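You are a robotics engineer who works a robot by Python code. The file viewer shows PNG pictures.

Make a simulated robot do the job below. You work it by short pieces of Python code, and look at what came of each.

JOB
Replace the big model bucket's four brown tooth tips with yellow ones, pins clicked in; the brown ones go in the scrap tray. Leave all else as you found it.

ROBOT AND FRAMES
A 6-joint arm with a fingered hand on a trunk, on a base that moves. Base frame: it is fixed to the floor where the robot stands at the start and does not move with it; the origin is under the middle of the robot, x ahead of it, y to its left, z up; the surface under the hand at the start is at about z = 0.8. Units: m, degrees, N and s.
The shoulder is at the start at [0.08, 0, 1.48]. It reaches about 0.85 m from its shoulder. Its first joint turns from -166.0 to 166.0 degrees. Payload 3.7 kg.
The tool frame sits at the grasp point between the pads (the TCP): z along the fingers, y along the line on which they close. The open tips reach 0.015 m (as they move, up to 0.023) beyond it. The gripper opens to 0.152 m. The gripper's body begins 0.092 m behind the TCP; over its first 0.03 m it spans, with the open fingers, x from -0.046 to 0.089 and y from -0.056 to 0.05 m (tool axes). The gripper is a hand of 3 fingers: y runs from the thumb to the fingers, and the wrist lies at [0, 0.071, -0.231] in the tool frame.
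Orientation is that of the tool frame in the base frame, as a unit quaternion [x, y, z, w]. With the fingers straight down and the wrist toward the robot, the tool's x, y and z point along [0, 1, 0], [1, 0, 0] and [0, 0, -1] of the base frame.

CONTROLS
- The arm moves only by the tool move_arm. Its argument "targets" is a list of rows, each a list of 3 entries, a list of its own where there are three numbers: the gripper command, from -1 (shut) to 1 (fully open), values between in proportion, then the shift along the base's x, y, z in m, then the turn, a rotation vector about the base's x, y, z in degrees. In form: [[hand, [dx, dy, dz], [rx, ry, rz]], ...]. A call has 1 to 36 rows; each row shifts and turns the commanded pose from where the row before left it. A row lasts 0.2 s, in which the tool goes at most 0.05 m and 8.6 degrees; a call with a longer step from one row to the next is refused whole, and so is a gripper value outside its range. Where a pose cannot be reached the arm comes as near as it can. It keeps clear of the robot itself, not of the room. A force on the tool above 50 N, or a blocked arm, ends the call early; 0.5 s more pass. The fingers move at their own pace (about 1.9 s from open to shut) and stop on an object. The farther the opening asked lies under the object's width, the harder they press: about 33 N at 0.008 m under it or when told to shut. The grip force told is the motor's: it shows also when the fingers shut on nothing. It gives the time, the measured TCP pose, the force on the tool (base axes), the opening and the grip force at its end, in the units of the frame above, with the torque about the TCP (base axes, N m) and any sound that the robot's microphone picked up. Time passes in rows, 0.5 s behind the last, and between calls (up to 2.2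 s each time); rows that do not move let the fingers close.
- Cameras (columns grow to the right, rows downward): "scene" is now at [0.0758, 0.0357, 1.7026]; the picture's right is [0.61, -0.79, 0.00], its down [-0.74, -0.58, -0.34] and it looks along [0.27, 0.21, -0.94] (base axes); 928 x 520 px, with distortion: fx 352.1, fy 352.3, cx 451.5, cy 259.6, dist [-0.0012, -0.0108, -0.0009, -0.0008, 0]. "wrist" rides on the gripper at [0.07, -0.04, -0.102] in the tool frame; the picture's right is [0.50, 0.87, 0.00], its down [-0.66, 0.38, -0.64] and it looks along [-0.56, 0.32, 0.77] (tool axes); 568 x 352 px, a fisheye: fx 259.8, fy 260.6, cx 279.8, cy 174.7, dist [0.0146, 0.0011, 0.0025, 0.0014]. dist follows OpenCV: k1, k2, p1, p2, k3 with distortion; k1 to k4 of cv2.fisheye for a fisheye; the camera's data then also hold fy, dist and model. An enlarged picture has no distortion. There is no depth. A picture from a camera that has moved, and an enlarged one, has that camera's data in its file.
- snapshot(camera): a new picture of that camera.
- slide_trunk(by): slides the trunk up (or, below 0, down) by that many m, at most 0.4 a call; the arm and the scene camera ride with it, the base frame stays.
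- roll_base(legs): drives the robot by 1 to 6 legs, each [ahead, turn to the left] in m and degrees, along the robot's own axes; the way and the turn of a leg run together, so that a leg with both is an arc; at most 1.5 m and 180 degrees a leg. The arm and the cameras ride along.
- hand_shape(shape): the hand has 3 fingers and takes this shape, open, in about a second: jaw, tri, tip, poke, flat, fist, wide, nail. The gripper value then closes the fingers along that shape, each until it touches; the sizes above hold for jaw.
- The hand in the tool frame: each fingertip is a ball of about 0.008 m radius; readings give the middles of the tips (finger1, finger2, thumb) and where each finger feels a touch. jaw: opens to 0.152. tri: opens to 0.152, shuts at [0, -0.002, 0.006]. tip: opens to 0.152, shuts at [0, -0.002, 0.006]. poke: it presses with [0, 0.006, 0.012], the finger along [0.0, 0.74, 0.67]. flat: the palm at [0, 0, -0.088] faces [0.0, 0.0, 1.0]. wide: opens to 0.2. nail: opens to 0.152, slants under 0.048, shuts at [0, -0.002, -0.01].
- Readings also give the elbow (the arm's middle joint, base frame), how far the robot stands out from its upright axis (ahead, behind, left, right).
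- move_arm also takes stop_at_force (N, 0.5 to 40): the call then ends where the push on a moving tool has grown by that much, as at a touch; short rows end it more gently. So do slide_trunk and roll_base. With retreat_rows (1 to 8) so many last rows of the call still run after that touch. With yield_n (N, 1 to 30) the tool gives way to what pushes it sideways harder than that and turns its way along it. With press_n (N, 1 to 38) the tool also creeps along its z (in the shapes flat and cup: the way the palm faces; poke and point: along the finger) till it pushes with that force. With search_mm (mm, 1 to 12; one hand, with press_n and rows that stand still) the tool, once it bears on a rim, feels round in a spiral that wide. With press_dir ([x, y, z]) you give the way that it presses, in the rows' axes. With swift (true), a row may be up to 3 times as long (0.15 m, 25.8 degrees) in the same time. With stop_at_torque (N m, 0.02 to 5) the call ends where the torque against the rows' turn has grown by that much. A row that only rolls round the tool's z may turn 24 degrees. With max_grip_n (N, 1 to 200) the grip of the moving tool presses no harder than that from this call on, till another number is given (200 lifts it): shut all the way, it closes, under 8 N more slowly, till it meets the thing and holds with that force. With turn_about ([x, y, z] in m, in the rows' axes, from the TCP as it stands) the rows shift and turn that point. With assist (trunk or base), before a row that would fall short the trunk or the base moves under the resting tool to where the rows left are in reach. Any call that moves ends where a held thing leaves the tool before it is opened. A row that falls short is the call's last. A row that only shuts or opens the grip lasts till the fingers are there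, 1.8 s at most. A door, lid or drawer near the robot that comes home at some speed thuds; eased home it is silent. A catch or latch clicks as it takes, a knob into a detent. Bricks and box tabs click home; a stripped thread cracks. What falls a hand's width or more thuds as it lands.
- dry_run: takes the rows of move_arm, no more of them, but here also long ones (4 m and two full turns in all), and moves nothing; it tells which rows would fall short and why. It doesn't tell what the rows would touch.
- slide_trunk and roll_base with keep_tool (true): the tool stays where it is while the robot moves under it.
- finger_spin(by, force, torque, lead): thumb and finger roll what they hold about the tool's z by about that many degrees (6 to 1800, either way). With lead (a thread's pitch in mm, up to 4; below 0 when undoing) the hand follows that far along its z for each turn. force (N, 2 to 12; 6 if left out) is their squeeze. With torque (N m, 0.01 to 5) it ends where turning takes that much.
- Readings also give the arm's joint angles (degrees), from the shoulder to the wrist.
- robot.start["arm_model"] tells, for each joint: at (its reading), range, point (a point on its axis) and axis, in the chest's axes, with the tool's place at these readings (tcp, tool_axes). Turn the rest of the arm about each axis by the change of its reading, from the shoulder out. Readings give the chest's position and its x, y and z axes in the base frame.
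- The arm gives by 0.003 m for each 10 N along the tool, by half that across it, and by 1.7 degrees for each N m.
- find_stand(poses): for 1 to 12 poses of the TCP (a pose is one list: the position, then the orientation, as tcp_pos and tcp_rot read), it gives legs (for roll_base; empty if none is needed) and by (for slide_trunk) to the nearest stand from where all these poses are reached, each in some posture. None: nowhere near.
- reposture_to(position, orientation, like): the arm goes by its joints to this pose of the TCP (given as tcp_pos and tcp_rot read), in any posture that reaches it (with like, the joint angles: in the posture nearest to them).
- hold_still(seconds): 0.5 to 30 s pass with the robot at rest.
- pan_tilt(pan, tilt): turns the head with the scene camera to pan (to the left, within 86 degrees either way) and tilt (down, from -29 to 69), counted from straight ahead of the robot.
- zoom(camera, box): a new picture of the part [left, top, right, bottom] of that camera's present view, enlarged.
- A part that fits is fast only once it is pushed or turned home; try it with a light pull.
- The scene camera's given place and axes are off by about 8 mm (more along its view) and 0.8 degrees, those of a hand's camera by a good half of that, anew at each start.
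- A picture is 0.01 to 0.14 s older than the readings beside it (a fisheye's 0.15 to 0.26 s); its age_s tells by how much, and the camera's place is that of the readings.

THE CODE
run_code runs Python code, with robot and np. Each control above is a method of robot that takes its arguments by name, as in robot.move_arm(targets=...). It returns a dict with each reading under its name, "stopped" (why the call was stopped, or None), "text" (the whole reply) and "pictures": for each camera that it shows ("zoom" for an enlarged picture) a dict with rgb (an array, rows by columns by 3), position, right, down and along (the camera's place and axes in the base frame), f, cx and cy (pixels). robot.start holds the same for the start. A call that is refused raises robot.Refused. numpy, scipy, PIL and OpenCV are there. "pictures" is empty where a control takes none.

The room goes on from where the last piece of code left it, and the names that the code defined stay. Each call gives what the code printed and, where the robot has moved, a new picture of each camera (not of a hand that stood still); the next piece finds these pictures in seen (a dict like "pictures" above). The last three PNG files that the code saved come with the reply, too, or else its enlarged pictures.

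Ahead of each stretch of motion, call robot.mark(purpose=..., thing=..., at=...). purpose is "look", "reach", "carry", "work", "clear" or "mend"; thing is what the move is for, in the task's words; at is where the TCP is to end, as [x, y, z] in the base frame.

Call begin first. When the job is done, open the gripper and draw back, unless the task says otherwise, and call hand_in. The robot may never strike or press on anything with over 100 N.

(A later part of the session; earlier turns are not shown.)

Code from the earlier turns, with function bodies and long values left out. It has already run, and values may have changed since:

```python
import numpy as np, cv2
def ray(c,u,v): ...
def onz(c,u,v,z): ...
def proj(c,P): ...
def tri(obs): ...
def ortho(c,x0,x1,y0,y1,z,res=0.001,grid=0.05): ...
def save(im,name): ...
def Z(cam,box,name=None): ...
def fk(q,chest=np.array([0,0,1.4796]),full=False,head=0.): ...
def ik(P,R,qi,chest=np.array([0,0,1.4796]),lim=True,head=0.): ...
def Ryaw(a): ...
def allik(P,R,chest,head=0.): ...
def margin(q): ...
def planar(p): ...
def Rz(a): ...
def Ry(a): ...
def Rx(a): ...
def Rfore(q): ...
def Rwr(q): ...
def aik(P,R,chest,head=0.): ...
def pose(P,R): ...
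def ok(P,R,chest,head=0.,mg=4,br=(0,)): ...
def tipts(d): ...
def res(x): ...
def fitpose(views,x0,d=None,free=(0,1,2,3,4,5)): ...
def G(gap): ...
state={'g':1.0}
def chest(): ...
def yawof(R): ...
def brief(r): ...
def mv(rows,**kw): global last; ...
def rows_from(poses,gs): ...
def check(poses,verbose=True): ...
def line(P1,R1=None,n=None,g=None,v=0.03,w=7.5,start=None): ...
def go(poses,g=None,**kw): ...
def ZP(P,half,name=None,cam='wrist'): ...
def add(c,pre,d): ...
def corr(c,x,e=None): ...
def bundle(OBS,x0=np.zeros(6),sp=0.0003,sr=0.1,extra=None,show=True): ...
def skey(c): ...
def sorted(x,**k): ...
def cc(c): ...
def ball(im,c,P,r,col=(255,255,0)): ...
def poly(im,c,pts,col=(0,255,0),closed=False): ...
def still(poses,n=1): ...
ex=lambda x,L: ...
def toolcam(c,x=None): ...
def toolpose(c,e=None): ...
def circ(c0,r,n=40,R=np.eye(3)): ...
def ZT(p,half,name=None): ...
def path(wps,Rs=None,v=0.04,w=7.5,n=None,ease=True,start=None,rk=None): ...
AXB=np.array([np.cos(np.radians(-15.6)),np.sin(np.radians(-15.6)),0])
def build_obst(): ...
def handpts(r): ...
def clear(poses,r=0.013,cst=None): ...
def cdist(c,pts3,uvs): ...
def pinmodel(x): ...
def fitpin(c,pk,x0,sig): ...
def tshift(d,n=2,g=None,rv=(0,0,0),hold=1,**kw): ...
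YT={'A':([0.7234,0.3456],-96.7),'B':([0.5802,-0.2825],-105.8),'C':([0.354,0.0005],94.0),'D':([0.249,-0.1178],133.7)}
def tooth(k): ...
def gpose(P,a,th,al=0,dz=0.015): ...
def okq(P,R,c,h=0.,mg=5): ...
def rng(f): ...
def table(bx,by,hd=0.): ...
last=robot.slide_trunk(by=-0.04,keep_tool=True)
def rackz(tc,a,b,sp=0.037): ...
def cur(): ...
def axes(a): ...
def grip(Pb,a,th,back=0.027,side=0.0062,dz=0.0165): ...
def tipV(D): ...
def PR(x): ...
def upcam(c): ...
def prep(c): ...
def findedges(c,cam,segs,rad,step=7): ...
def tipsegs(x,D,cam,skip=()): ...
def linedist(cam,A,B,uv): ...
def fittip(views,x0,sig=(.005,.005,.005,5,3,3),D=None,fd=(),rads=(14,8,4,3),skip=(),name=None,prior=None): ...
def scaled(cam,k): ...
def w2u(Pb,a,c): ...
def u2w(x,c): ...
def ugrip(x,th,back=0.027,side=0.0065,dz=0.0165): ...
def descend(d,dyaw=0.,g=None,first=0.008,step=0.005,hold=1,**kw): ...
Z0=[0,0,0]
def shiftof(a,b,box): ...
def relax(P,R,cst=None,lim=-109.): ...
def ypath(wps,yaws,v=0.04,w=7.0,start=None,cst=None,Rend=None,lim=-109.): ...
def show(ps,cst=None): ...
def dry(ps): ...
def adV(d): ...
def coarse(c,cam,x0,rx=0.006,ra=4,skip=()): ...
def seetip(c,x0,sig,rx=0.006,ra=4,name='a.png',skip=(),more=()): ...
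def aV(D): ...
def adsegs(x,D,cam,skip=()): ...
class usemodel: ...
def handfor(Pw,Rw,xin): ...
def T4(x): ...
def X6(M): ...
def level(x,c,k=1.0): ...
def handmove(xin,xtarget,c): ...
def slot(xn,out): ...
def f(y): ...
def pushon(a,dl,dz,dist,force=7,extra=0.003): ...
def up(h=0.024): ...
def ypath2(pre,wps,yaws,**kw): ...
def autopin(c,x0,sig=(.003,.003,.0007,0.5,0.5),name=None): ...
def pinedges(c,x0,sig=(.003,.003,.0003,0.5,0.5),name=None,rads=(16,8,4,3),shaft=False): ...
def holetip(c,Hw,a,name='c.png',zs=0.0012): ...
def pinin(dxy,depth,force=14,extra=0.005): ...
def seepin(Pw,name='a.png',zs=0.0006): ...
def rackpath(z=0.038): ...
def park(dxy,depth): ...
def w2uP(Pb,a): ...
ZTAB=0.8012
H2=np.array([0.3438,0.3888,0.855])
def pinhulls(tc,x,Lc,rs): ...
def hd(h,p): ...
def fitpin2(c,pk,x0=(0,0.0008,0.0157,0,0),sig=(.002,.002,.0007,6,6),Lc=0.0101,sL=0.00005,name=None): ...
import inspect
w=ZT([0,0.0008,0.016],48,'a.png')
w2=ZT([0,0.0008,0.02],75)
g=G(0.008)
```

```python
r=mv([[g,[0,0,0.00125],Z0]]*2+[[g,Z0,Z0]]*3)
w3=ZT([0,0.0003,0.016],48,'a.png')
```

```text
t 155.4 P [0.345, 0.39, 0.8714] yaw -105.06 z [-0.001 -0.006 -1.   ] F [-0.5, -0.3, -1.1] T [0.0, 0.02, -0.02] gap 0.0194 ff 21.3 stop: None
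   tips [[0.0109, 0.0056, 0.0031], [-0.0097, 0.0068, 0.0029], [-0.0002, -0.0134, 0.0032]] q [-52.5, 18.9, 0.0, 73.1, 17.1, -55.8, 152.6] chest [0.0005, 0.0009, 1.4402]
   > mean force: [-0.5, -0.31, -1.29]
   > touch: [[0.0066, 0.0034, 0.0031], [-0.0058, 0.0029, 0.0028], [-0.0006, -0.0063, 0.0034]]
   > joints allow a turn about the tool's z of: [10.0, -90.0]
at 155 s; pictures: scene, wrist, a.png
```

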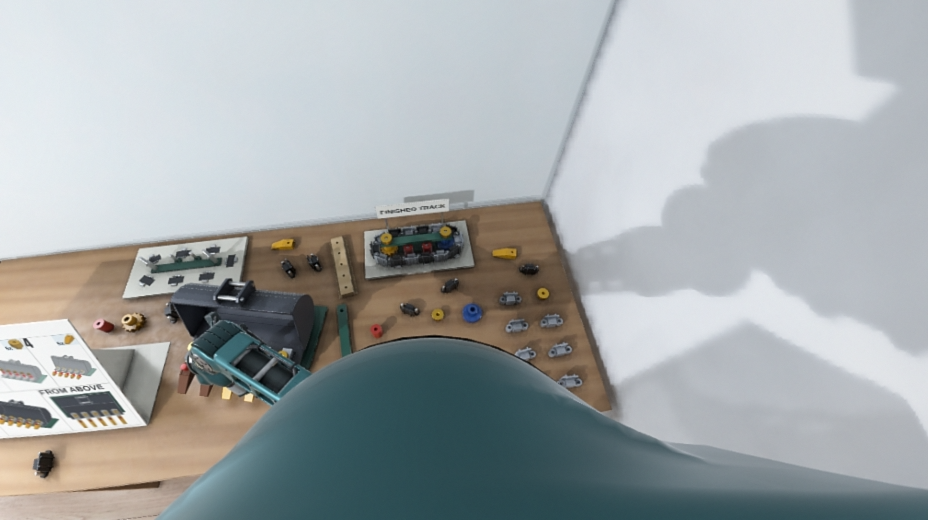

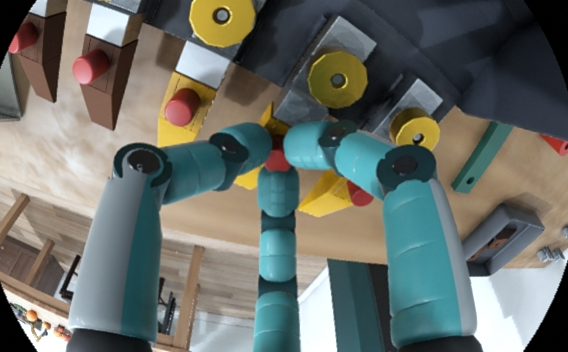

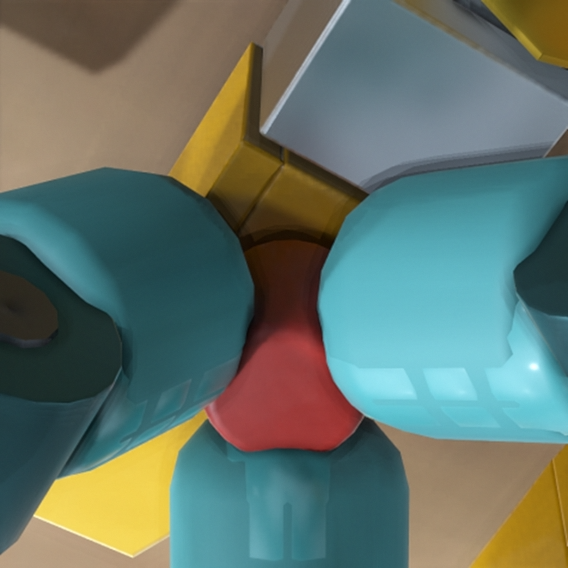

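```python
r=mv([[g,[0,0,0.001],Z0]]*2+[[g,Z0,Z0]]*3)
w4=ZT([0,0.0003,0.016],48,'a.png')
```

```text
t 156.7 P [0.3459, 0.3889, 0.8764] yaw -105.17 z [-0.001 -0.004 -1.   ] F [0.2, 1.2, 0.9] T [0.04, 0.0, 0.02] gap 0.0187 ff 21.2 stop: None
   tips [[0.0109, 0.0056, 0.0031], [-0.0097, 0.0068, 0.0029], [-0.0002, -0.0134, 0.0032]] q [-52.4, 18.8, 0.0, 74.3, 17.0, -56.7, 152.8] chest [-0.0003, 0.0007, 1.44]
   > mean force: [-0.39, 1.11, 0.66]
   > touch: [[0.0057, 0.0023, 0.0031], [-0.0055, 0.0037, 0.0031], [-0.0003, -0.0067, 0.0038]]
   > joints allow a turn about the tool's z of: [10.0, -90.0]
at 157 s; pictures: scene, wrist, a.png
```

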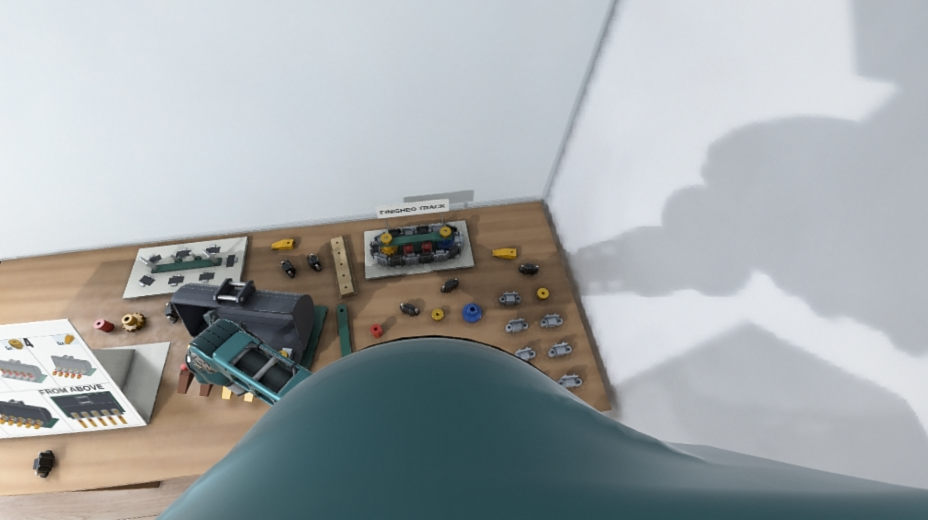

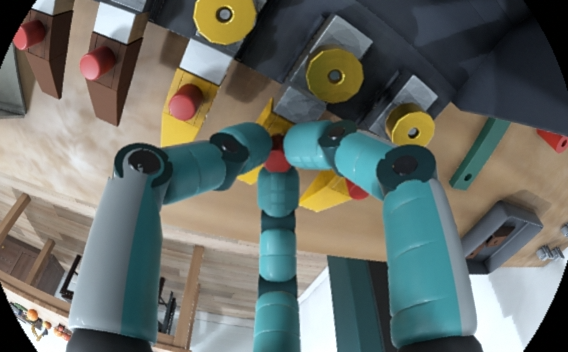

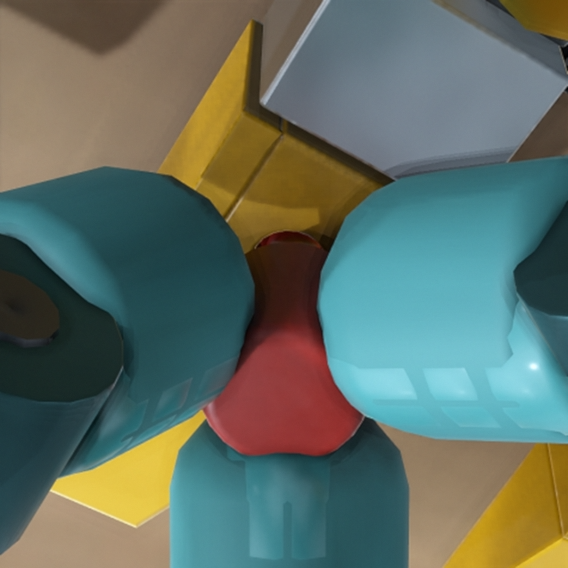

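```python
robot.mark(purpose='mend',thing='pin of tooth 2',at=[0.345,0.389,0.886])
r=mv([[g,[0,0,0.0035],Z0]]*3+[[g,Z0,Z0]]*2)
w4=ZT([0,0.0003,0.02],48,'a.png'); w5=ZT([0,0.0003,0.026],22,'b.png')
```

```text
t 158.8 P [0.3458, 0.3893, 0.8834] yaw -105.06 z [-0.001 -0.006 -1.   ] F [-0.4, -1.1, -0.2] T [-0.01, 0.0, 0.01] gap 0.0182 ff 21.1 stop: None
   tips [[0.0109, 0.0056, 0.0031], [-0.0097, 0.0068, 0.0029], [-0.0002, -0.0134, 0.0032]] q [-52.5, 18.7, 0.0, 76.1, 16.6, -58.5, 153.5] chest [-0.0001, 0.0006, 1.44]
   > mean force: [-0.09, 0.25, 0.06]
   > touch: [[0.0057, 0.0036, 0.0032], [-0.006, 0.0028, 0.0033], [0.0002, -0.0073, 0.0041]]
   > joints allow a turn about the tool's z of: [10.0, -100.0]
   > heard: pop
at 159 s; pictures: scene, wrist, a.png, b.png
```

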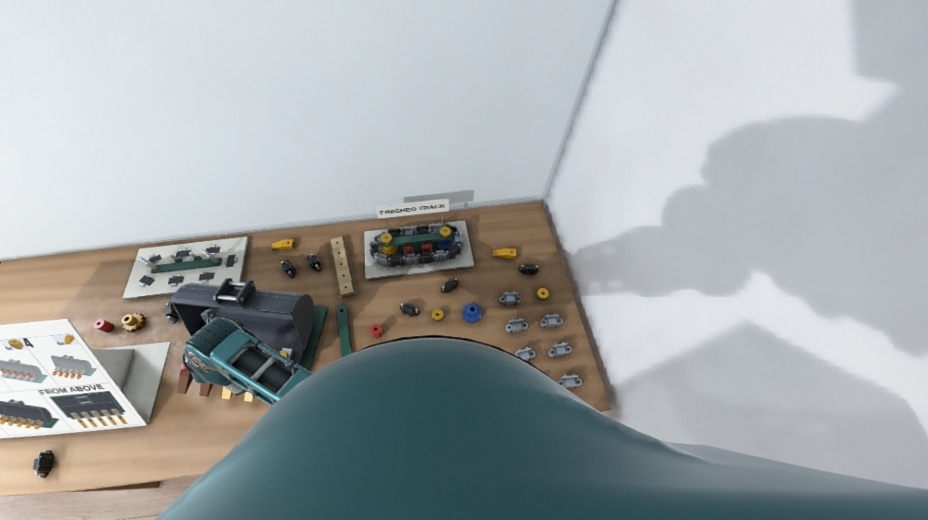

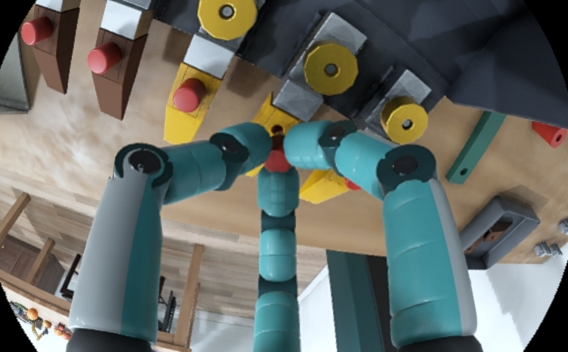

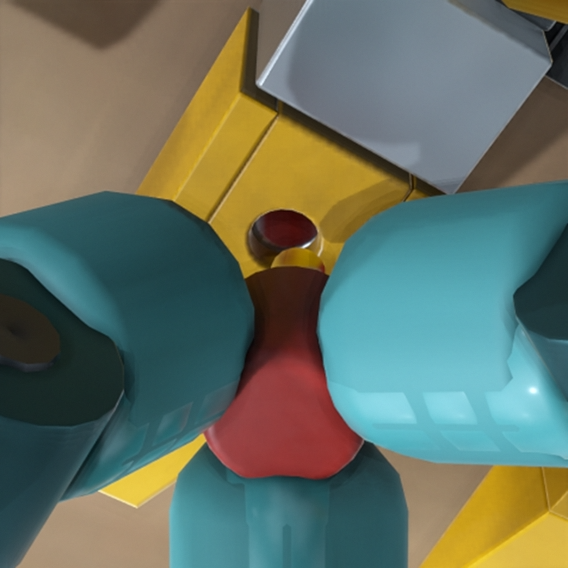

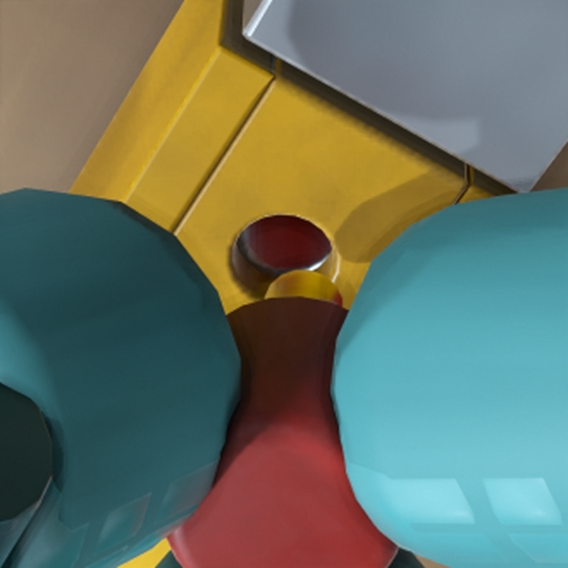

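```python
pk=dict(sh=[(272,265),(276,255),(285,249),(298,247),(311,250),(320,257),(324,268)],bot=[(247,279),(270,269),(295,266),(315,269),(327,275)],top=[(206,434),(212,452),(225,467),(345,463),(357,450),(364,440)])
pk={k:np.array(v,float).tolist() for k,v in pk.items()}
y,e,a=fitpin2(w4,pk,name='a.png')
w2=ZT([0,0.0008,0.028],75)
h,xt=holetip(w2,H2,-15.2,name='c.png')
tc=toolcam(w5)
for z in (0.029,0.030,0.031): print(z,onz(tc,286,262,z)*1000)
print(cur())
w6=ZT([0.001,0.0,0.03],12,'b.png')
```

```text
base [-0.89  1.67 15.55] tilt [-2.13  1.64] +- [0.39 0.59] Lc,r [10.1   2.66] end [-0.6   2.05 25.64] rms 1.07
tip mm [ 11.45  -0.29 -48.52] yaw,pitch,roll [-1.03 -1.59  0.51] sd [0.53 0.19 0.99] [0.32 0.43 0.37] n 76 rms 0.45 {}
hole (tool) mm [-0.75  0.24 30.7 ]
0.029 [ 0.1528  0.2929 29.    ]
0.03 [-0.3664  0.5772 30.    ]
0.031 [-0.8856  0.8615 31.    ]
(array([0.3442, 0.3896, 0.8848]), array([[ 0.9651, -0.262 , -0.003 ],
       [-0.262 , -0.965 , -0.007 ],
       [-0.001 ,  0.0075, -1.    ]]))
at 159 s; pictures: a.png, c.png, b.png
```

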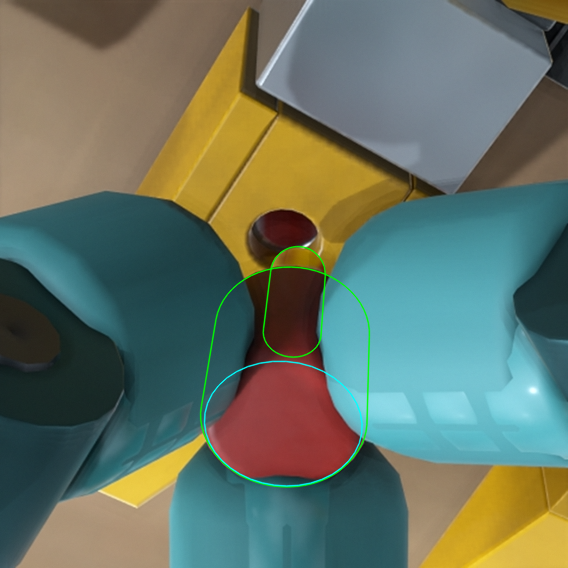

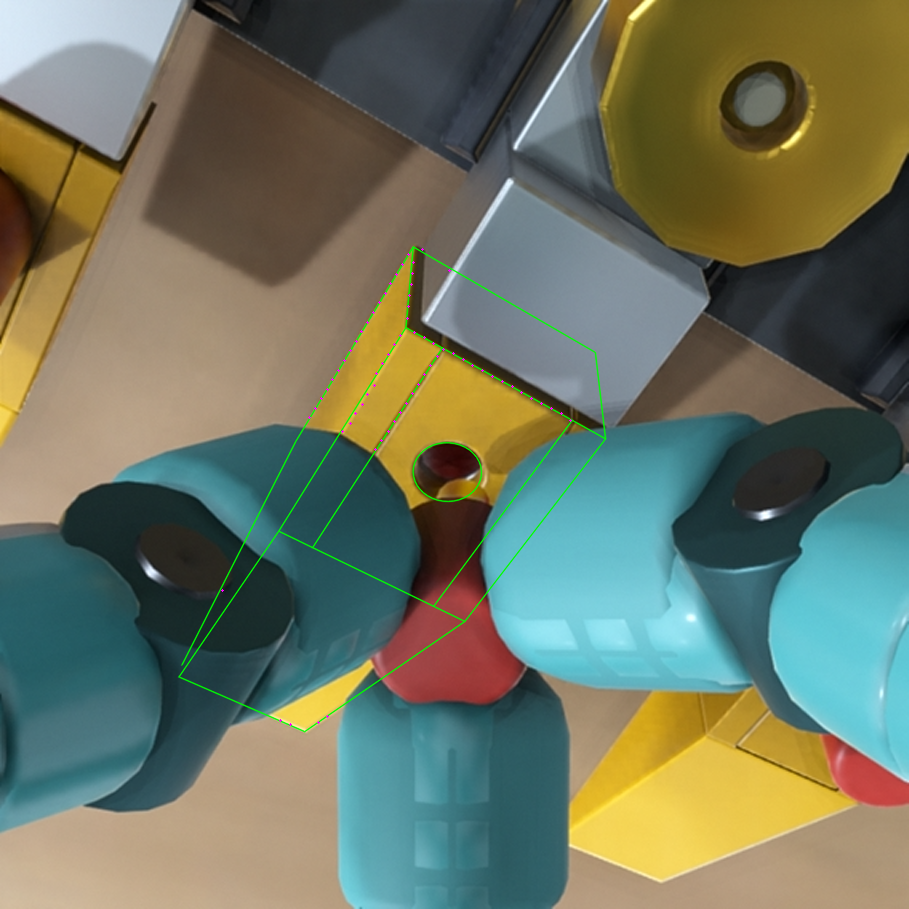

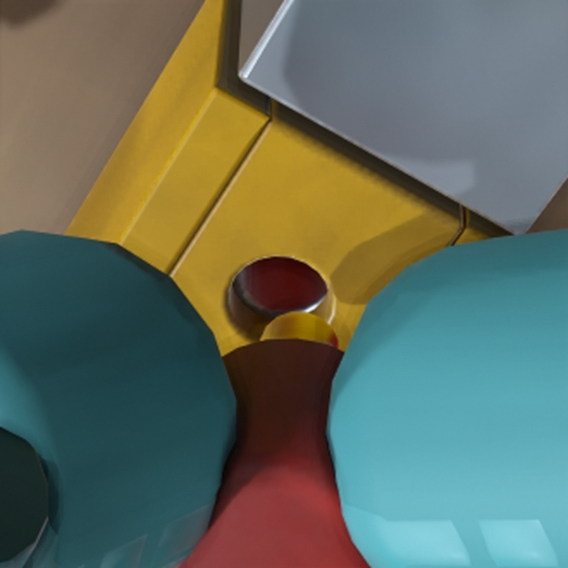

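```python
robot.mark(purpose='work',thing='pin of tooth 2',at=[0.345,0.390,0.868])
state['g']=g
r=pinin((0.0001,-0.0011),0.0146,force=16,extra=0.0115)
w4=ZT([0,0.0003,0.016],48,'a.png')
```

```text
t 162.2 P [0.3468, 0.3907, 0.8664] yaw -105.06 z [-0.003 -0.006 -1.   ] F [-2.7, -2.6, 3.7] T [-0.02, 0.0, -0.06] gap 0.0189 ff 20.3 stop: stopped in row 13: the force on the tool changed by as much as was asked; the commanded pose now lies on the row's line, as far along as the tool got
   tips [[0.0109, 0.0056, 0.0031], [-0.0097, 0.0068, 0.0029], [-0.0001, -0.0124, 0.0039]] q [-52.5, 19.4, 0.0, 71.2, 17.4, -54.5, 152.1] chest [-0.0016, -0.0014, 1.4394]
   > touch: [[0.0061, 0.0039, 0.0037], [-0.0044, 0.0033, 0.0029], [0.0008, -0.0073, 0.0029]]
   > joints allow a turn about the tool's z of: [10.0, -90.0]
   > heard: snap
   > stopped in row 13: the force on the tool changed by as much as was asked; the commanded pose now lies on the row's line, as far along as the tool got
at 162 s; pictures: scene, wrist, a.png
```

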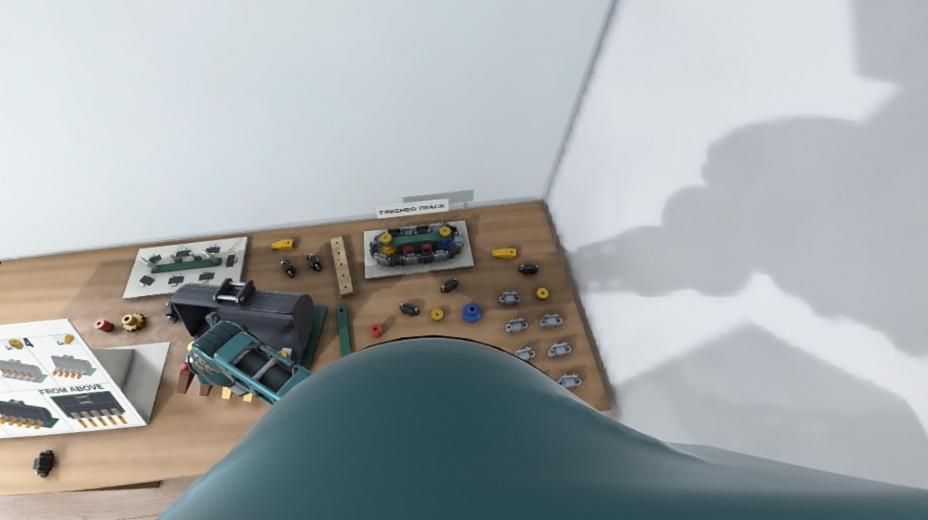

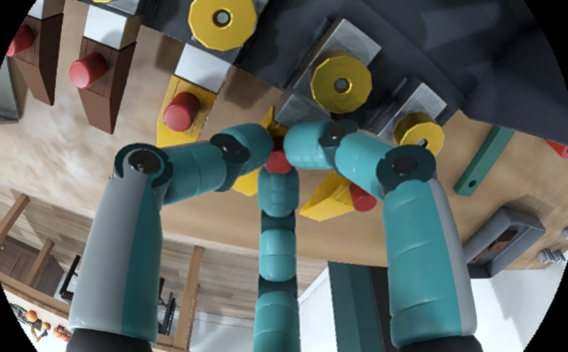

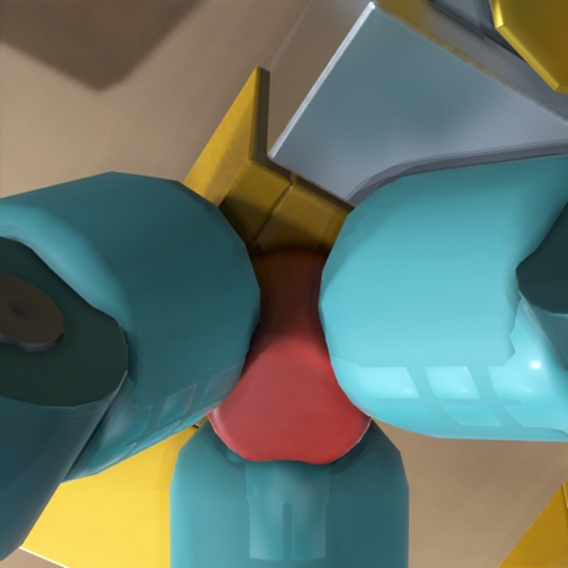

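```python
r=mv([[g,[0,0,0.001],Z0]]*4+[[g,Z0,Z0]]*3,stop_at_force=8)
w4=ZT([0,0.0003,0.016],48,'a.png')
```

```text
t 164.1 P [0.3454, 0.3895, 0.8678] yaw -105.06 z [-0.003 -0.006 -1.   ] F [-1.8, -0.8, -3.9] T [0.01, -0.01, -0.02] gap 0.0186 ff 21.2 stop: None
   tips [[0.0109, 0.0056, 0.0031], [-0.0097, 0.0068, 0.0029], [-0.0001, -0.0124, 0.0039]] q [-52.4, 19.1, 0.0, 72.1, 17.4, -55.0, 152.2] chest [0.0002, 0.0008, 1.4396]
   > mean force: [-1.74, -0.29, -3.63]
   > touch: [[0.0056, 0.0032, 0.0029], [-0.0047, 0.0024, 0.0039], [0.0016, -0.0071, 0.0042]]
   > joints allow a turn about the tool's z of: [10.0, -90.0]
at 164 s; pictures: scene, wrist, a.png
```

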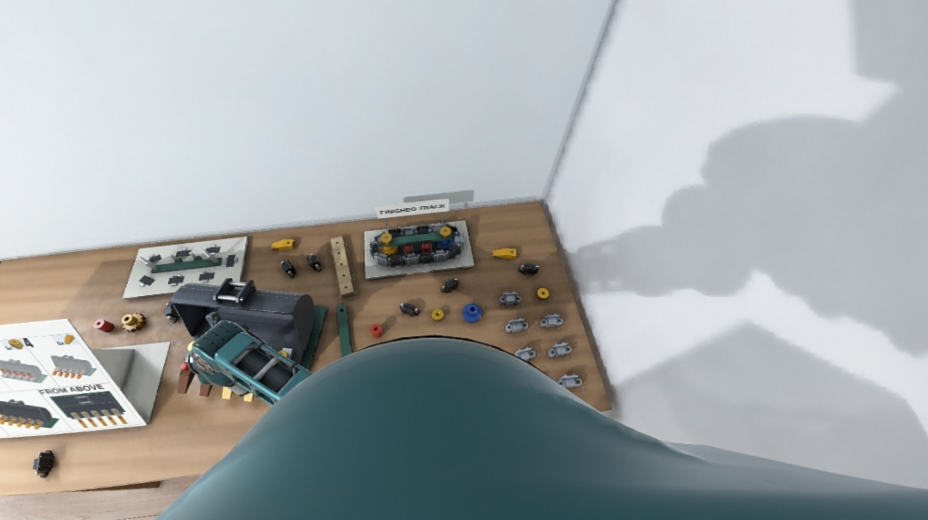

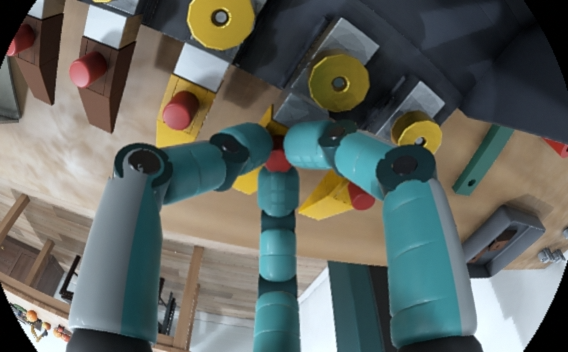

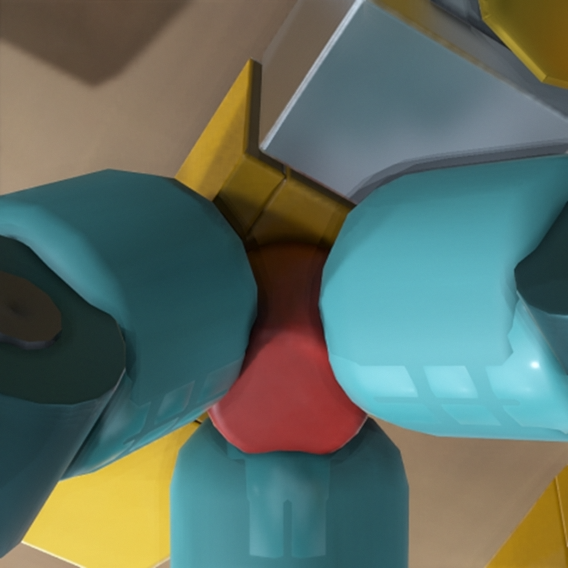

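```python
print(last['text'])
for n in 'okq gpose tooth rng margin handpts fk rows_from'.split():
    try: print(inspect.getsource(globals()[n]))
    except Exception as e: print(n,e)
print(robot.start['arm_model'])
for b in [(0,0,0),(0.15,0.20,0),(0.10,0.25,0),(0.12,0.15,0),(0.10,0.12,0)]: table(*b)
```

```text
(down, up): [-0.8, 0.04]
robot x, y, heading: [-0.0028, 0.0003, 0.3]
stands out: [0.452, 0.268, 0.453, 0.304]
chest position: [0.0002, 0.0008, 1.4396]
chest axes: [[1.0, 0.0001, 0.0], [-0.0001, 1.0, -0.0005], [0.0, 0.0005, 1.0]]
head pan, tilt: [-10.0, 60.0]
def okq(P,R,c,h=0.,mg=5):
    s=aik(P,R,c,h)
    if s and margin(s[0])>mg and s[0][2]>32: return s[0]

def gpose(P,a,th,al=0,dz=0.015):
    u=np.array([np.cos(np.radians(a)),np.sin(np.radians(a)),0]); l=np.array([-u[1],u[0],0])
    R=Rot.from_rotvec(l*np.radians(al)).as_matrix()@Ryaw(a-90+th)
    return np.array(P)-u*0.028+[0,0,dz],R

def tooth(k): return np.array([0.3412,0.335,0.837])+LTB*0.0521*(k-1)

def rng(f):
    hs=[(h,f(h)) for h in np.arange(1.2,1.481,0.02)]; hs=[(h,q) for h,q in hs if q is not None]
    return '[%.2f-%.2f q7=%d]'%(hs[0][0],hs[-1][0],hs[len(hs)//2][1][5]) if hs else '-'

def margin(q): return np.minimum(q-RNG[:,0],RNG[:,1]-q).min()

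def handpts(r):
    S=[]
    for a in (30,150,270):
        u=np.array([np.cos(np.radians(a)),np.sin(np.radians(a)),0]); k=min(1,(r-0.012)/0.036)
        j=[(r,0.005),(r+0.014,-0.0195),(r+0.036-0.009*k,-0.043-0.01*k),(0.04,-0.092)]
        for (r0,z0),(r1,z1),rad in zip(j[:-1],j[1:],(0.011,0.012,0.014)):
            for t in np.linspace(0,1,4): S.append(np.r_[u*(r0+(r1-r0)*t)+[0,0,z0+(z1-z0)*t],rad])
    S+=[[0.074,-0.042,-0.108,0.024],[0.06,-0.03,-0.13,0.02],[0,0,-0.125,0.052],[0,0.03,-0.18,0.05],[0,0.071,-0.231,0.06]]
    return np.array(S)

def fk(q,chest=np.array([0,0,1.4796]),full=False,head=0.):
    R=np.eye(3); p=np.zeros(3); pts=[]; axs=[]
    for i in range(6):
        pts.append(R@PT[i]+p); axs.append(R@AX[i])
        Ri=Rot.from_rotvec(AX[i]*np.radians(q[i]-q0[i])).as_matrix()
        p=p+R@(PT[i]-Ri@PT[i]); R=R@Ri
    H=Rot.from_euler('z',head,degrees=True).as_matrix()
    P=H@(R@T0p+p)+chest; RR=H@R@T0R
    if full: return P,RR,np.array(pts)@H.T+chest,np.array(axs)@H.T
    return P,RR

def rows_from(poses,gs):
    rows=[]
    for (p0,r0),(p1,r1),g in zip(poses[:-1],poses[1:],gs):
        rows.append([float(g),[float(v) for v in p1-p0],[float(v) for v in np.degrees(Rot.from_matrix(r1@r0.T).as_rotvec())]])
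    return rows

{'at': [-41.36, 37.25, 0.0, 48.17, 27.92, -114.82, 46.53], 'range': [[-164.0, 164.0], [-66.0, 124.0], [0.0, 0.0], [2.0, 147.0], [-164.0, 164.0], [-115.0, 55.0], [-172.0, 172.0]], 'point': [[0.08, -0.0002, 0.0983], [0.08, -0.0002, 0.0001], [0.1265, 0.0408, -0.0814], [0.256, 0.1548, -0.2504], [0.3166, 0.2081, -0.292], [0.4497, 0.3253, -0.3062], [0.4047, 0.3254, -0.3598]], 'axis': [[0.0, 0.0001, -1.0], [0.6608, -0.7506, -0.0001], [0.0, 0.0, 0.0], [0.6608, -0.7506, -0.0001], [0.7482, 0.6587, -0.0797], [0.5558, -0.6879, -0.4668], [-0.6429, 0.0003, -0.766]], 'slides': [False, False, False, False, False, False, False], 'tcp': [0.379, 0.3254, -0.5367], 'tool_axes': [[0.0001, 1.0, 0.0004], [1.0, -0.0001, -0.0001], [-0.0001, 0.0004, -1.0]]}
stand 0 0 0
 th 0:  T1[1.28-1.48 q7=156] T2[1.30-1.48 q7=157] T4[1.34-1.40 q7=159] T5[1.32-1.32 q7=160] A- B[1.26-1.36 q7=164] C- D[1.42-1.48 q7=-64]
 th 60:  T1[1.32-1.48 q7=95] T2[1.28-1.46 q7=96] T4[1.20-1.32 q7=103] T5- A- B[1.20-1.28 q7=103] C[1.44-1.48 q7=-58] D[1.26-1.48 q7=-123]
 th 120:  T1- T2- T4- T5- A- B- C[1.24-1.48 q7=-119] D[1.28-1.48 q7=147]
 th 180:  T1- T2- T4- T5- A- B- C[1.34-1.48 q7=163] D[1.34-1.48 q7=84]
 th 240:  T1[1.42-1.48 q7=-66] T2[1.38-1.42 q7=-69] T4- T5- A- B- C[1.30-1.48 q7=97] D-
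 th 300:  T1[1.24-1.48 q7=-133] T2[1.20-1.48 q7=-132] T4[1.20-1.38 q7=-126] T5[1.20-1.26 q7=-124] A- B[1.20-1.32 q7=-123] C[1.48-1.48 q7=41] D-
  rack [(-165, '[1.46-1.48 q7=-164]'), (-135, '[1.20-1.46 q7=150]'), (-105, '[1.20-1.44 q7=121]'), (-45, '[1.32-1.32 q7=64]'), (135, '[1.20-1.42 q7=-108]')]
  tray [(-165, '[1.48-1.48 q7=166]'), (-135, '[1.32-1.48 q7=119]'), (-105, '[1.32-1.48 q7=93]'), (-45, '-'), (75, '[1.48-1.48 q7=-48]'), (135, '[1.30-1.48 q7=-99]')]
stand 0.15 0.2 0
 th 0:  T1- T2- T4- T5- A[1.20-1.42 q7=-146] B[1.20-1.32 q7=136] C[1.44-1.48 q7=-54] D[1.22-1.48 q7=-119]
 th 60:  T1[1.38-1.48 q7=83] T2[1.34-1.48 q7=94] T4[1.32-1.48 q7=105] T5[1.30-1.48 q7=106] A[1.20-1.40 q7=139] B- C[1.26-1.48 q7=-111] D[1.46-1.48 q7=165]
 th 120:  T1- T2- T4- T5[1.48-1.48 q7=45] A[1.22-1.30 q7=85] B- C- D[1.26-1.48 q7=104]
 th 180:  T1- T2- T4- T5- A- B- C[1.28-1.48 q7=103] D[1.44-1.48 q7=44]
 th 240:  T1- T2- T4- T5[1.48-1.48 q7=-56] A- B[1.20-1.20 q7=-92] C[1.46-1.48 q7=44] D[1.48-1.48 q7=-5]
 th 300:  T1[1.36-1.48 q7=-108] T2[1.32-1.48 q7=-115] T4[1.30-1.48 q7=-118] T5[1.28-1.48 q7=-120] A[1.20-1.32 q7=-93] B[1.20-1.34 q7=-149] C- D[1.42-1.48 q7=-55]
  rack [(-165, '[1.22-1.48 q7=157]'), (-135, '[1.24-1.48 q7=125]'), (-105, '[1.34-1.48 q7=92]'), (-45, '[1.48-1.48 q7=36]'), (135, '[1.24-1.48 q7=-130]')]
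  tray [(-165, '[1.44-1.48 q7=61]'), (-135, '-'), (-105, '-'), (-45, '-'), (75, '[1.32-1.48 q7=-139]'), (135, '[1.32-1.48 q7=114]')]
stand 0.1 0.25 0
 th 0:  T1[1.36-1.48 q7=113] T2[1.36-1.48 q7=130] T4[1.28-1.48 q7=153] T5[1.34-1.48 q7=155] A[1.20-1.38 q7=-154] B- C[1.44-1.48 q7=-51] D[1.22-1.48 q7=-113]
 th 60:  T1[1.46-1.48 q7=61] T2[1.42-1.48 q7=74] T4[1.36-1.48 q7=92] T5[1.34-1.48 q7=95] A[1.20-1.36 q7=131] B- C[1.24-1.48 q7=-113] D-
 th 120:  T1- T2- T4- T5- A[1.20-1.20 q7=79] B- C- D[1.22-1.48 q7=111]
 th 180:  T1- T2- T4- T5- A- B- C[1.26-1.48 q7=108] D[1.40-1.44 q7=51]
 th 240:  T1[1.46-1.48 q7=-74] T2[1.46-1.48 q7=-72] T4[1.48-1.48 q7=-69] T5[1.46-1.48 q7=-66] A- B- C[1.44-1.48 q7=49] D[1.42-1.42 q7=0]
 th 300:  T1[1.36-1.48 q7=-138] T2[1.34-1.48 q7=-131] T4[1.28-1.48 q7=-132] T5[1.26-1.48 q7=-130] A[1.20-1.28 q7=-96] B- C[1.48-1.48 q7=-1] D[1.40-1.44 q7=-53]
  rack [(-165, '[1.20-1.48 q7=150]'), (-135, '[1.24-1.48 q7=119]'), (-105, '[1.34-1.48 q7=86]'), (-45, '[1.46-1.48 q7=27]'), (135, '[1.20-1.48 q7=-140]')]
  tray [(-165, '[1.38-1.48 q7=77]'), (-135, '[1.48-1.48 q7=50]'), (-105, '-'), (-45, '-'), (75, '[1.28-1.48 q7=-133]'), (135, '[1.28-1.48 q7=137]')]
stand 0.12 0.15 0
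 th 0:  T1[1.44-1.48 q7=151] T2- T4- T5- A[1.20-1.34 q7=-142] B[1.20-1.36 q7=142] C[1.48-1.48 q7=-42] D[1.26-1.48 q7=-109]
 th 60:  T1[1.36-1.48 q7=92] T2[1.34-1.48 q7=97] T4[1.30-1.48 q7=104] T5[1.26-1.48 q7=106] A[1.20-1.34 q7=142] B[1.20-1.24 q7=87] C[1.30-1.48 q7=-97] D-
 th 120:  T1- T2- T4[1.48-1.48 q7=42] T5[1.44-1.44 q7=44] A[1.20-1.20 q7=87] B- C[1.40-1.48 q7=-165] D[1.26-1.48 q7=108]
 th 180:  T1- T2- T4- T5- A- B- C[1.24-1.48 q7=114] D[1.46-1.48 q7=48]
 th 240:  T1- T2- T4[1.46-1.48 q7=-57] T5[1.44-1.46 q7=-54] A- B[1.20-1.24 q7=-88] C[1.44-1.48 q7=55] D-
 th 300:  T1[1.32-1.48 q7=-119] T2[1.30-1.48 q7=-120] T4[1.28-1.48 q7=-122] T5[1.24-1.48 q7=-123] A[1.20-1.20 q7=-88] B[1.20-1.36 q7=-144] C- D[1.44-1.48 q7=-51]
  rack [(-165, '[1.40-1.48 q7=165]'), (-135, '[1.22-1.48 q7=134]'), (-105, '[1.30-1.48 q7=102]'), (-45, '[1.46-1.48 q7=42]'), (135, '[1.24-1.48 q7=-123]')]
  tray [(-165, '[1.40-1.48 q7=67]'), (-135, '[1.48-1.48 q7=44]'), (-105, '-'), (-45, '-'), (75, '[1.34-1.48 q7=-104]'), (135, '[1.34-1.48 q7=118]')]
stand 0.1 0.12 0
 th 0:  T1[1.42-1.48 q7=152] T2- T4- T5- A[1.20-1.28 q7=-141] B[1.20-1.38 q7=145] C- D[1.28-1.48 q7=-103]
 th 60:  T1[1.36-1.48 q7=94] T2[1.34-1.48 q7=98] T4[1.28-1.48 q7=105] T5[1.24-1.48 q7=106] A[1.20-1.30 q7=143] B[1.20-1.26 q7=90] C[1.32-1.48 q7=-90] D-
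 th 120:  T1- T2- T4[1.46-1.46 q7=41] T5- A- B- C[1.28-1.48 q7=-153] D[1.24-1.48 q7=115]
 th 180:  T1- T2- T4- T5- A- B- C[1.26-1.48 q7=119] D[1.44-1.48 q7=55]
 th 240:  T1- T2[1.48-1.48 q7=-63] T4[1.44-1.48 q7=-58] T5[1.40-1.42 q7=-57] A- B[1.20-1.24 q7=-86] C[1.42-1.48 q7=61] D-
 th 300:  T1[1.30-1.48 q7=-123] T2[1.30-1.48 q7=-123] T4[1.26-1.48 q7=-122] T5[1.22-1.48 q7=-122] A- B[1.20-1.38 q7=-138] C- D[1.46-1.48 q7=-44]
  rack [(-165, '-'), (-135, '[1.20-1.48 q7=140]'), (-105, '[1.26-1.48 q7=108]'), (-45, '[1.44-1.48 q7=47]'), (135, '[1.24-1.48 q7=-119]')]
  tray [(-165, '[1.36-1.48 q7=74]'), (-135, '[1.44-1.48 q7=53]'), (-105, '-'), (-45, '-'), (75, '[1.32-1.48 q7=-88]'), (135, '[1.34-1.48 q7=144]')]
at 164 s; pictures: none, as the robot has not moved
```

```python
def hr(f):
    hs=[h for h in np.arange(1.16,1.481,0.02) if f(h) is not None]
    return (round(hs[0],2),round(hs[-1],2)) if hs else None
def toothok(k,th,bx,by,hd=0):
    P,R=gpose(tooth(k),-15.6,th)
    def f(h):
        c=np.array([bx,by,h]); q=okq(P,R,c,hd)
        return q if q is not None and okq(P-AXB*0.036+[0,0,0.02],R,c,hd) is not None else None
    return hr(f)
def tipok(n,th,bx,by,hd=0):
    xy,a=YT[n]; P,R=gpose(list(xy)+[ZTAB],a,th); return hr(lambda h: okq(P,R,np.array([bx,by,h]),hd))
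for bx in (0.02,0.04,0.06,0.08,0.10,0.12):
    for by in (0.04,0.08,0.12,0.16,0.20,0.24):
        print(bx,by,'T5/0',toothok(5,0,bx,by),'B/0',tipok('B',0,bx,by),'A/60',tipok('A',60,bx,by),'T4/60',toothok(4,60,bx,by),'T4/0',toothok(4,0,bx,by))
# clearance of the arm for the picks
for (bx,by,h) in [(0.15,0.20,1.32),(0.15,0.20,1.28),(0.17,0.20,1.34),(0.08,0.2,1.28),(0.10,0.22,1.32)]:
    for n,th in (('A',300),('A',60),('B',300),('B',0)):
        xy,a=YT[n]; P,R=gpose(list(xy)+[ZTAB],a,th); s=aik(P,R,np.array([bx,by,h]),0)
        print(bx,by,h,n,th,s[0].round(0) if s else None,end=' '); clear([(P,R)],0.03,(np.array([bx,by,h]),0))
```

```text
t64(1.46)) B/0 (np.float64(1.16), np.float64(1.36)) A/60 None T4/60 (np.float64(1.26), np.float64(1.46)) T4/0 (np.float64(1.42), np.float64(1.48))
0.04 0.12 T5/0 (np.float64(1.38), np.float64(1.48)) B/0 (np.float64(1.16), np.float64(1.3)) A/60 None T4/60 (np.float64(1.3), np.float64(1.48)) T4/0 (np.float64(1.34), np.float64(1.48))
0.04 0.16 T5/0 (np.float64(1.3), np.float64(1.48)) B/0 (np.float64(1.16), np.float64(1.24)) A/60 (np.float64(1.16), np.float64(1.16)) T4/60 (np.float64(1.32), np.float64(1.48)) T4/0 (np.float64(1.28), np.float64(1.48))
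0.04 0.2 T5/0 (np.float64(1.26), np.float64(1.48)) B/0 None A/60 (np.float64(1.16), np.float64(1.2)) T4/60 (np.float64(1.36), np.float64(1.48)) T4/0 (np.float64(1.24), np.float64(1.48))
0.04 0.24 T5/0 (np.float64(1.22), np.float64(1.48)) B/0 None A/60 (np.float64(1.16), np.float64(1.22)) T4/60 (np.float64(1.38), np.float64(1.48)) T4/0 (np.float64(1.24), np.float64(1.48))
0.06 0.04 T5/0 None B/0 (np.float64(1.16), np.float64(1.4)) A/60 None T4/60 (np.float64(1.22), np.float64(1.42)) T4/0 None
0.06 0.08 T5/0 None B/0 (np.float64(1.16), np.float64(1.38)) A/60 None T4/60 (np.float64(1.26), np.float64(1.46)) T4/0 None
0.06 0.12 T5/0 (np.float64(1.46), np.float64(1.48)) B/0 (np.float64(1.16), np.float64(1.34)) A/60 (np.float64(1.16), np.float64(1.2)) T4/60 (np.float64(1.28), np.float64(1.48)) T4/0 (np.float64(1.42), np.float64(1.48))
0.06 0.16 T5/0 (np.float64(1.38), np.float64(1.48)) B/0 (np.float64(1.16), np.float64(1.28)) A/60 (np.float64(1.16), np.float64(1.24)) T4/60 (np.float64(1.32), np.float64(1.48)) T4/0 (np.float64(1.34), np.float64(1.48))
0.06 0.2 T5/0 (np.float64(1.32), np.float64(1.48)) B/0 (np.float64(1.16), np.float64(1.2)) A/60 (np.float64(1.16), np.float64(1.26)) T4/60 (np.float64(1.34), np.float64(1.48)) T4/0 (np.float64(1.28), np.float64(1.48))
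0.06 0.24 T5/0 (np.float64(1.26), np.float64(1.48)) B/0 None A/60 (np.float64(1.16), np.float64(1.28)) T4/60 (np.float64(1.38), np.float64(1.48)) T4/0 (np.float64(1.24), np.float64(1.48))
0.08 0.04 T5/0 None B/0 (np.float64(1.16), np.float64(1.42)) A/60 None T4/60 (np.float64(1.22), np.float64(1.44)) T4/0 None
0.08 0.08 T5/0 None B/0 (np.float64(1.16), np.float64(1.4)) A/60 (np.float64(1.16), np.float64(1.2)) T4/60 (np.float64(1.26), np.float64(1.48)) T4/0 None
0.08 0.12 T5/0 None B/0 (np.float64(1.16), np.float64(1.36)) A/60 (np.float64(1.16), np.float64(1.24)) T4/60 (np.float64(1.28), np.float64(1.48)) T4/0 None
0.08 0.16 T5/0 (np.float64(1.48), np.float64(1.48)) B/0 (np.float64(1.16), np.float64(1.3)) A/60 (np.float64(1.16), np.float64(1.28)) T4/60 (np.float64(1.32), np.float64(1.48)) T4/0 (np.float64(1.44), np.float64(1.48))
0.08 0.2 T5/0 (np.float64(1.38), np.float64(1.48)) B/0 (np.float64(1.16), np.float64(1.24)) A/60 (np.float64(1.16), np.float64(1.3)) T4/60 (np.float64(1.34), np.float64(1.48)) T4/0 (np.float64(1.34), np.float64(1.48))
0.08 0.24 T5/0 (np.float64(1.3), np.float64(1.48)) B/0 None A/60 (np.float64(1.16), np.float64(1.32)) T4/60 (np.float64(1.36), np.float64(1.48)) T4/0 (np.float64(1.26), np.float64(1.48))
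0.1 0.04 T5/0 None B/0 (np.float64(1.16), np.float64(1.44)) A/60 (np.float64(1.16), np.float64(1.2)) T4/60 (np.float64(1.22), np.float64(1.46)) T4/0 None
0.1 0.08 T5/0 None B/0 (np.float64(1.16), np.float64(1.42)) A/60 (np.float64(1.16), np.float64(1.26)) T4/60 (np.float64(1.26), np.float64(1.48)) T4/0 None
0.1 0.12 T5/0 None B/0 (np.float64(1.16), np.float64(1.38)) A/60 (np.float64(1.16), np.float64(1.3)) T4/60 (np.float64(1.28), np.float64(1.48)) T4/0 None
0.1 0.16 T5/0 None B/0 (np.float64(1.16), np.float64(1.34)) A/60 (np.float64(1.16), np.float64(1.32)) T4/60 (np.float64(1.3), np.float64(1.48)) T4/0 None
0.1 0.2 T5/0 (np.float64(1.48), np.float64(1.48)) B/0 (np.float64(1.16), np.float64(1.26)) A/60 (np.float64(1.16), np.float64(1.34)) T4/60 (np.float64(1.34), np.float64(1.48)) T4/0 (np.float64(1.44), np.float64(1.48))
0.1 0.24 T5/0 (np.float64(1.38), np.float64(1.48)) B/0 (np.float64(1.16), np.float64(1.16)) A/60 (np.float64(1.16), np.float64(1.36)) T4/60 (np.float64(1.36), np.float64(1.48)) T4/0 (np.float64(1.32), np.float64(1.48))
0.12 0.04 T5/0 None B/0 (np.float64(1.16), np.float64(1.46)) A/60 (np.float64(1.16), np.float64(1.26)) T4/60 (np.float64(1.22), np.float64(1.46)) T4/0 None
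0.12 0.08 T5/0 None B/0 (np.float64(1.16), np.float64(1.44)) A/60 (np.float64(1.16), np.float64(1.3)) T4/60 (np.float64(1.24), np.float64(1.48)) T4/0 None
0.12 0.12 T5/0 None B/0 (np.float64(1.16), np.float64(1.4)) A/60 (np.float64(1.16), np.float64(1.32)) T4/60 (np.float64(1.28), np.float64(1.48)) T4/0 None
0.12 0.16 T5/0 None B/0 (np.float64(1.16), np.float64(1.36)) A/60 (np.float64(1.16), np.float64(1.36)) T4/60 (np.float64(1.3), np.float64(1.48)) T4/0 None
0.12 0.2 T5/0 None B/0 (np.float64(1.16), np.float64(1.3)) A/60 (np.float64(1.16), np.float64(1.36)) T4/60 (np.float64(1.32), np.float64(1.48)) T4/0 None
0.12 0.24 T5/0 None B/0 (np.float64(1.16), np.float64(1.22)) A/60 (np.float64(1.16), np.float64(1.38)) T4/60 (np.float64(1.34), np.float64(1.48)) T4/0 (np.float64(1.42), np.float64(1.48))
0.15 0.2 1.32 A 300 [-27.  46.  39. -40. -88. -84.] clearance (np.float64(0.0009), 0, 38, array([0.727, 0.373, 0.941]), array([0.779, 0.37 , 0.94 ]))
0.15 0.2 1.32 A 60 [-14.  31.  67.  26. -67. 138.] clearance (np.float64(-0.0059), 0, 37, array([0.793, 0.362, 0.946]), array([0.779, 0.36 , 0.95 ]))
0.15 0.2 1.32 B 300 [  49.   42.   46.  -21.  -53. -145.] clearance (np.float64(0.0604), 0, 20, array([ 0.632, -0.213,  0.864]), array([ 0.625, -0.14 ,  0.85 ]))
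0.15 0.2 1.32 B 0 [ 56.  45.  40.  30. -57. 129.] clearance (np.float64(0.0438), 0, 20, array([ 0.573, -0.196,  0.864]), array([ 0.575, -0.14 ,  0.85 ]))
0.15 0.2 1.28 A 300 [-27.  44.  51. -40. -96. -90.] clearance (np.float64(-0.0009), 0, 42, array([0.522, 0.349, 1.056]), array([0.526, 0.354, 0.992]))
0.15 0.2 1.28 A 60 [-14.  31.  75.  25. -75. 141.] clearance (np.float64(-0.0059), 0, 37, array([0.793, 0.362, 0.946]), array([0.779, 0.36 , 0.95 ]))
0.15 0.2 1.28 B 300 [  49.   41.   56.  -19.  -62. -149.] clearance (np.float64(0.0604), 0, 20, array([ 0.632, -0.213,  0.864]), array([ 0.625, -0.14 ,  0.85 ]))
0.15 0.2 1.28 B 0 [ 56.  43.  52.  27. -66. 135.] clearance (np.float64(0.0438), 0, 20, array([ 0.573, -0.196,  0.864]), array([ 0.575, -0.14 ,  0.85 ]))
0.17 0.2 1.34 A 300 [-28.  41.  44. -40. -89. -83.] clearance (np.float64(0.0009), 0, 38, array([0.727, 0.373, 0.941]), array([0.779, 0.37 , 0.94 ]))
0.17 0.2 1.34 A 60 [-15.  27.  70.  26. -66. 138.] clearance (np.float64(-0.0059), 0, 37, array([0.793, 0.362, 0.946]), array([0.779, 0.36 , 0.95 ]))
0.17 0.2 1.34 B 300 [  50.   39.   47.  -21.  -51. -147.] clearance (np.float64(0.0604), 0, 20, array([ 0.632, -0.213,  0.864]), array([ 0.625, -0.14 ,  0.85 ]))
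0.17 0.2 1.34 B 0 [ 58.  43.  40.  32. -56. 126.] clearance (np.float64(0.0438), 0, 20, array([ 0.573, -0.196,  0.864]), array([ 0.575, -0.14 ,  0.85 ]))
0.08 0.2 1.28 A 300 None clearance (np.float64(0.0009), 0, 38, array([0.727, 0.373, 0.941]), array([0.779, 0.37 , 0.94 ]))
0.08 0.2 1.28 A 60 [-13.  47.  44.  28. -62. 133.] clearance (np.float64(-0.0059), 0, 37, array([0.793, 0.362, 0.946]), array([0.779, 0.36 , 0.95 ]))
0.08 0.2 1.28 B 300 None clearance (np.float64(0.0604), 0, 20, array([ 0.632, -0.213,  0.864]), array([ 0.625, -0.14 ,  0.85 ]))
0.08 0.2 1.28 B 0 None clearance (np.float64(0.0438), 0, 20, array([ 0.573, -0.196,  0.864]), array([ 0.575, -0.14 ,  0.85 ]))
0.1 0.22 1.32 A 300 None clearance (np.float64(0.0009), 0, 38, array([0.727, 0.373, 0.941]), array([0.779, 0.37 , 0.94 ]))
0.1 0.22 1.32 A 60 [-11.  42.  47.  30. -60. 129.] clearance (np.float64(-0.0059), 0, 37, array([0.793, 0.362, 0.946]), array([0.779, 0.36 , 0.95 ]))
0.1 0.22 1.32 B 300 None clearance (np.float64(0.0604), 0, 20, array([ 0.632, -0.213,  0.864]), array([ 0.625, -0.14 ,  0.85 ]))
0.1 0.22 1.32 B 0 None clearance (np.float64(0.0438), 0, 20, array([ 0.573, -0.196,  0.864]), array([ 0.575, -0.14 ,  0.85 ]))
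at 164 s; pictures: none, as the robot has not moved
```

```python
zA=Z('scene',[243,204,333,294],'a.png')
zB=Z('scene',[465,213,555,303],'b.png')
zH=Z('scene',[170,300,310,420],'c.png')
print(YT)
```

```text
{'A': ([0.7234, 0.3456], -96.7), 'B': ([0.5802, -0.2825], -105.8), 'C': ([0.354, 0.0005], 94.0), 'D': ([0.249, -0.1178], 133.7)}
at 168 s; pictures: a.png, b.png, c.png
```

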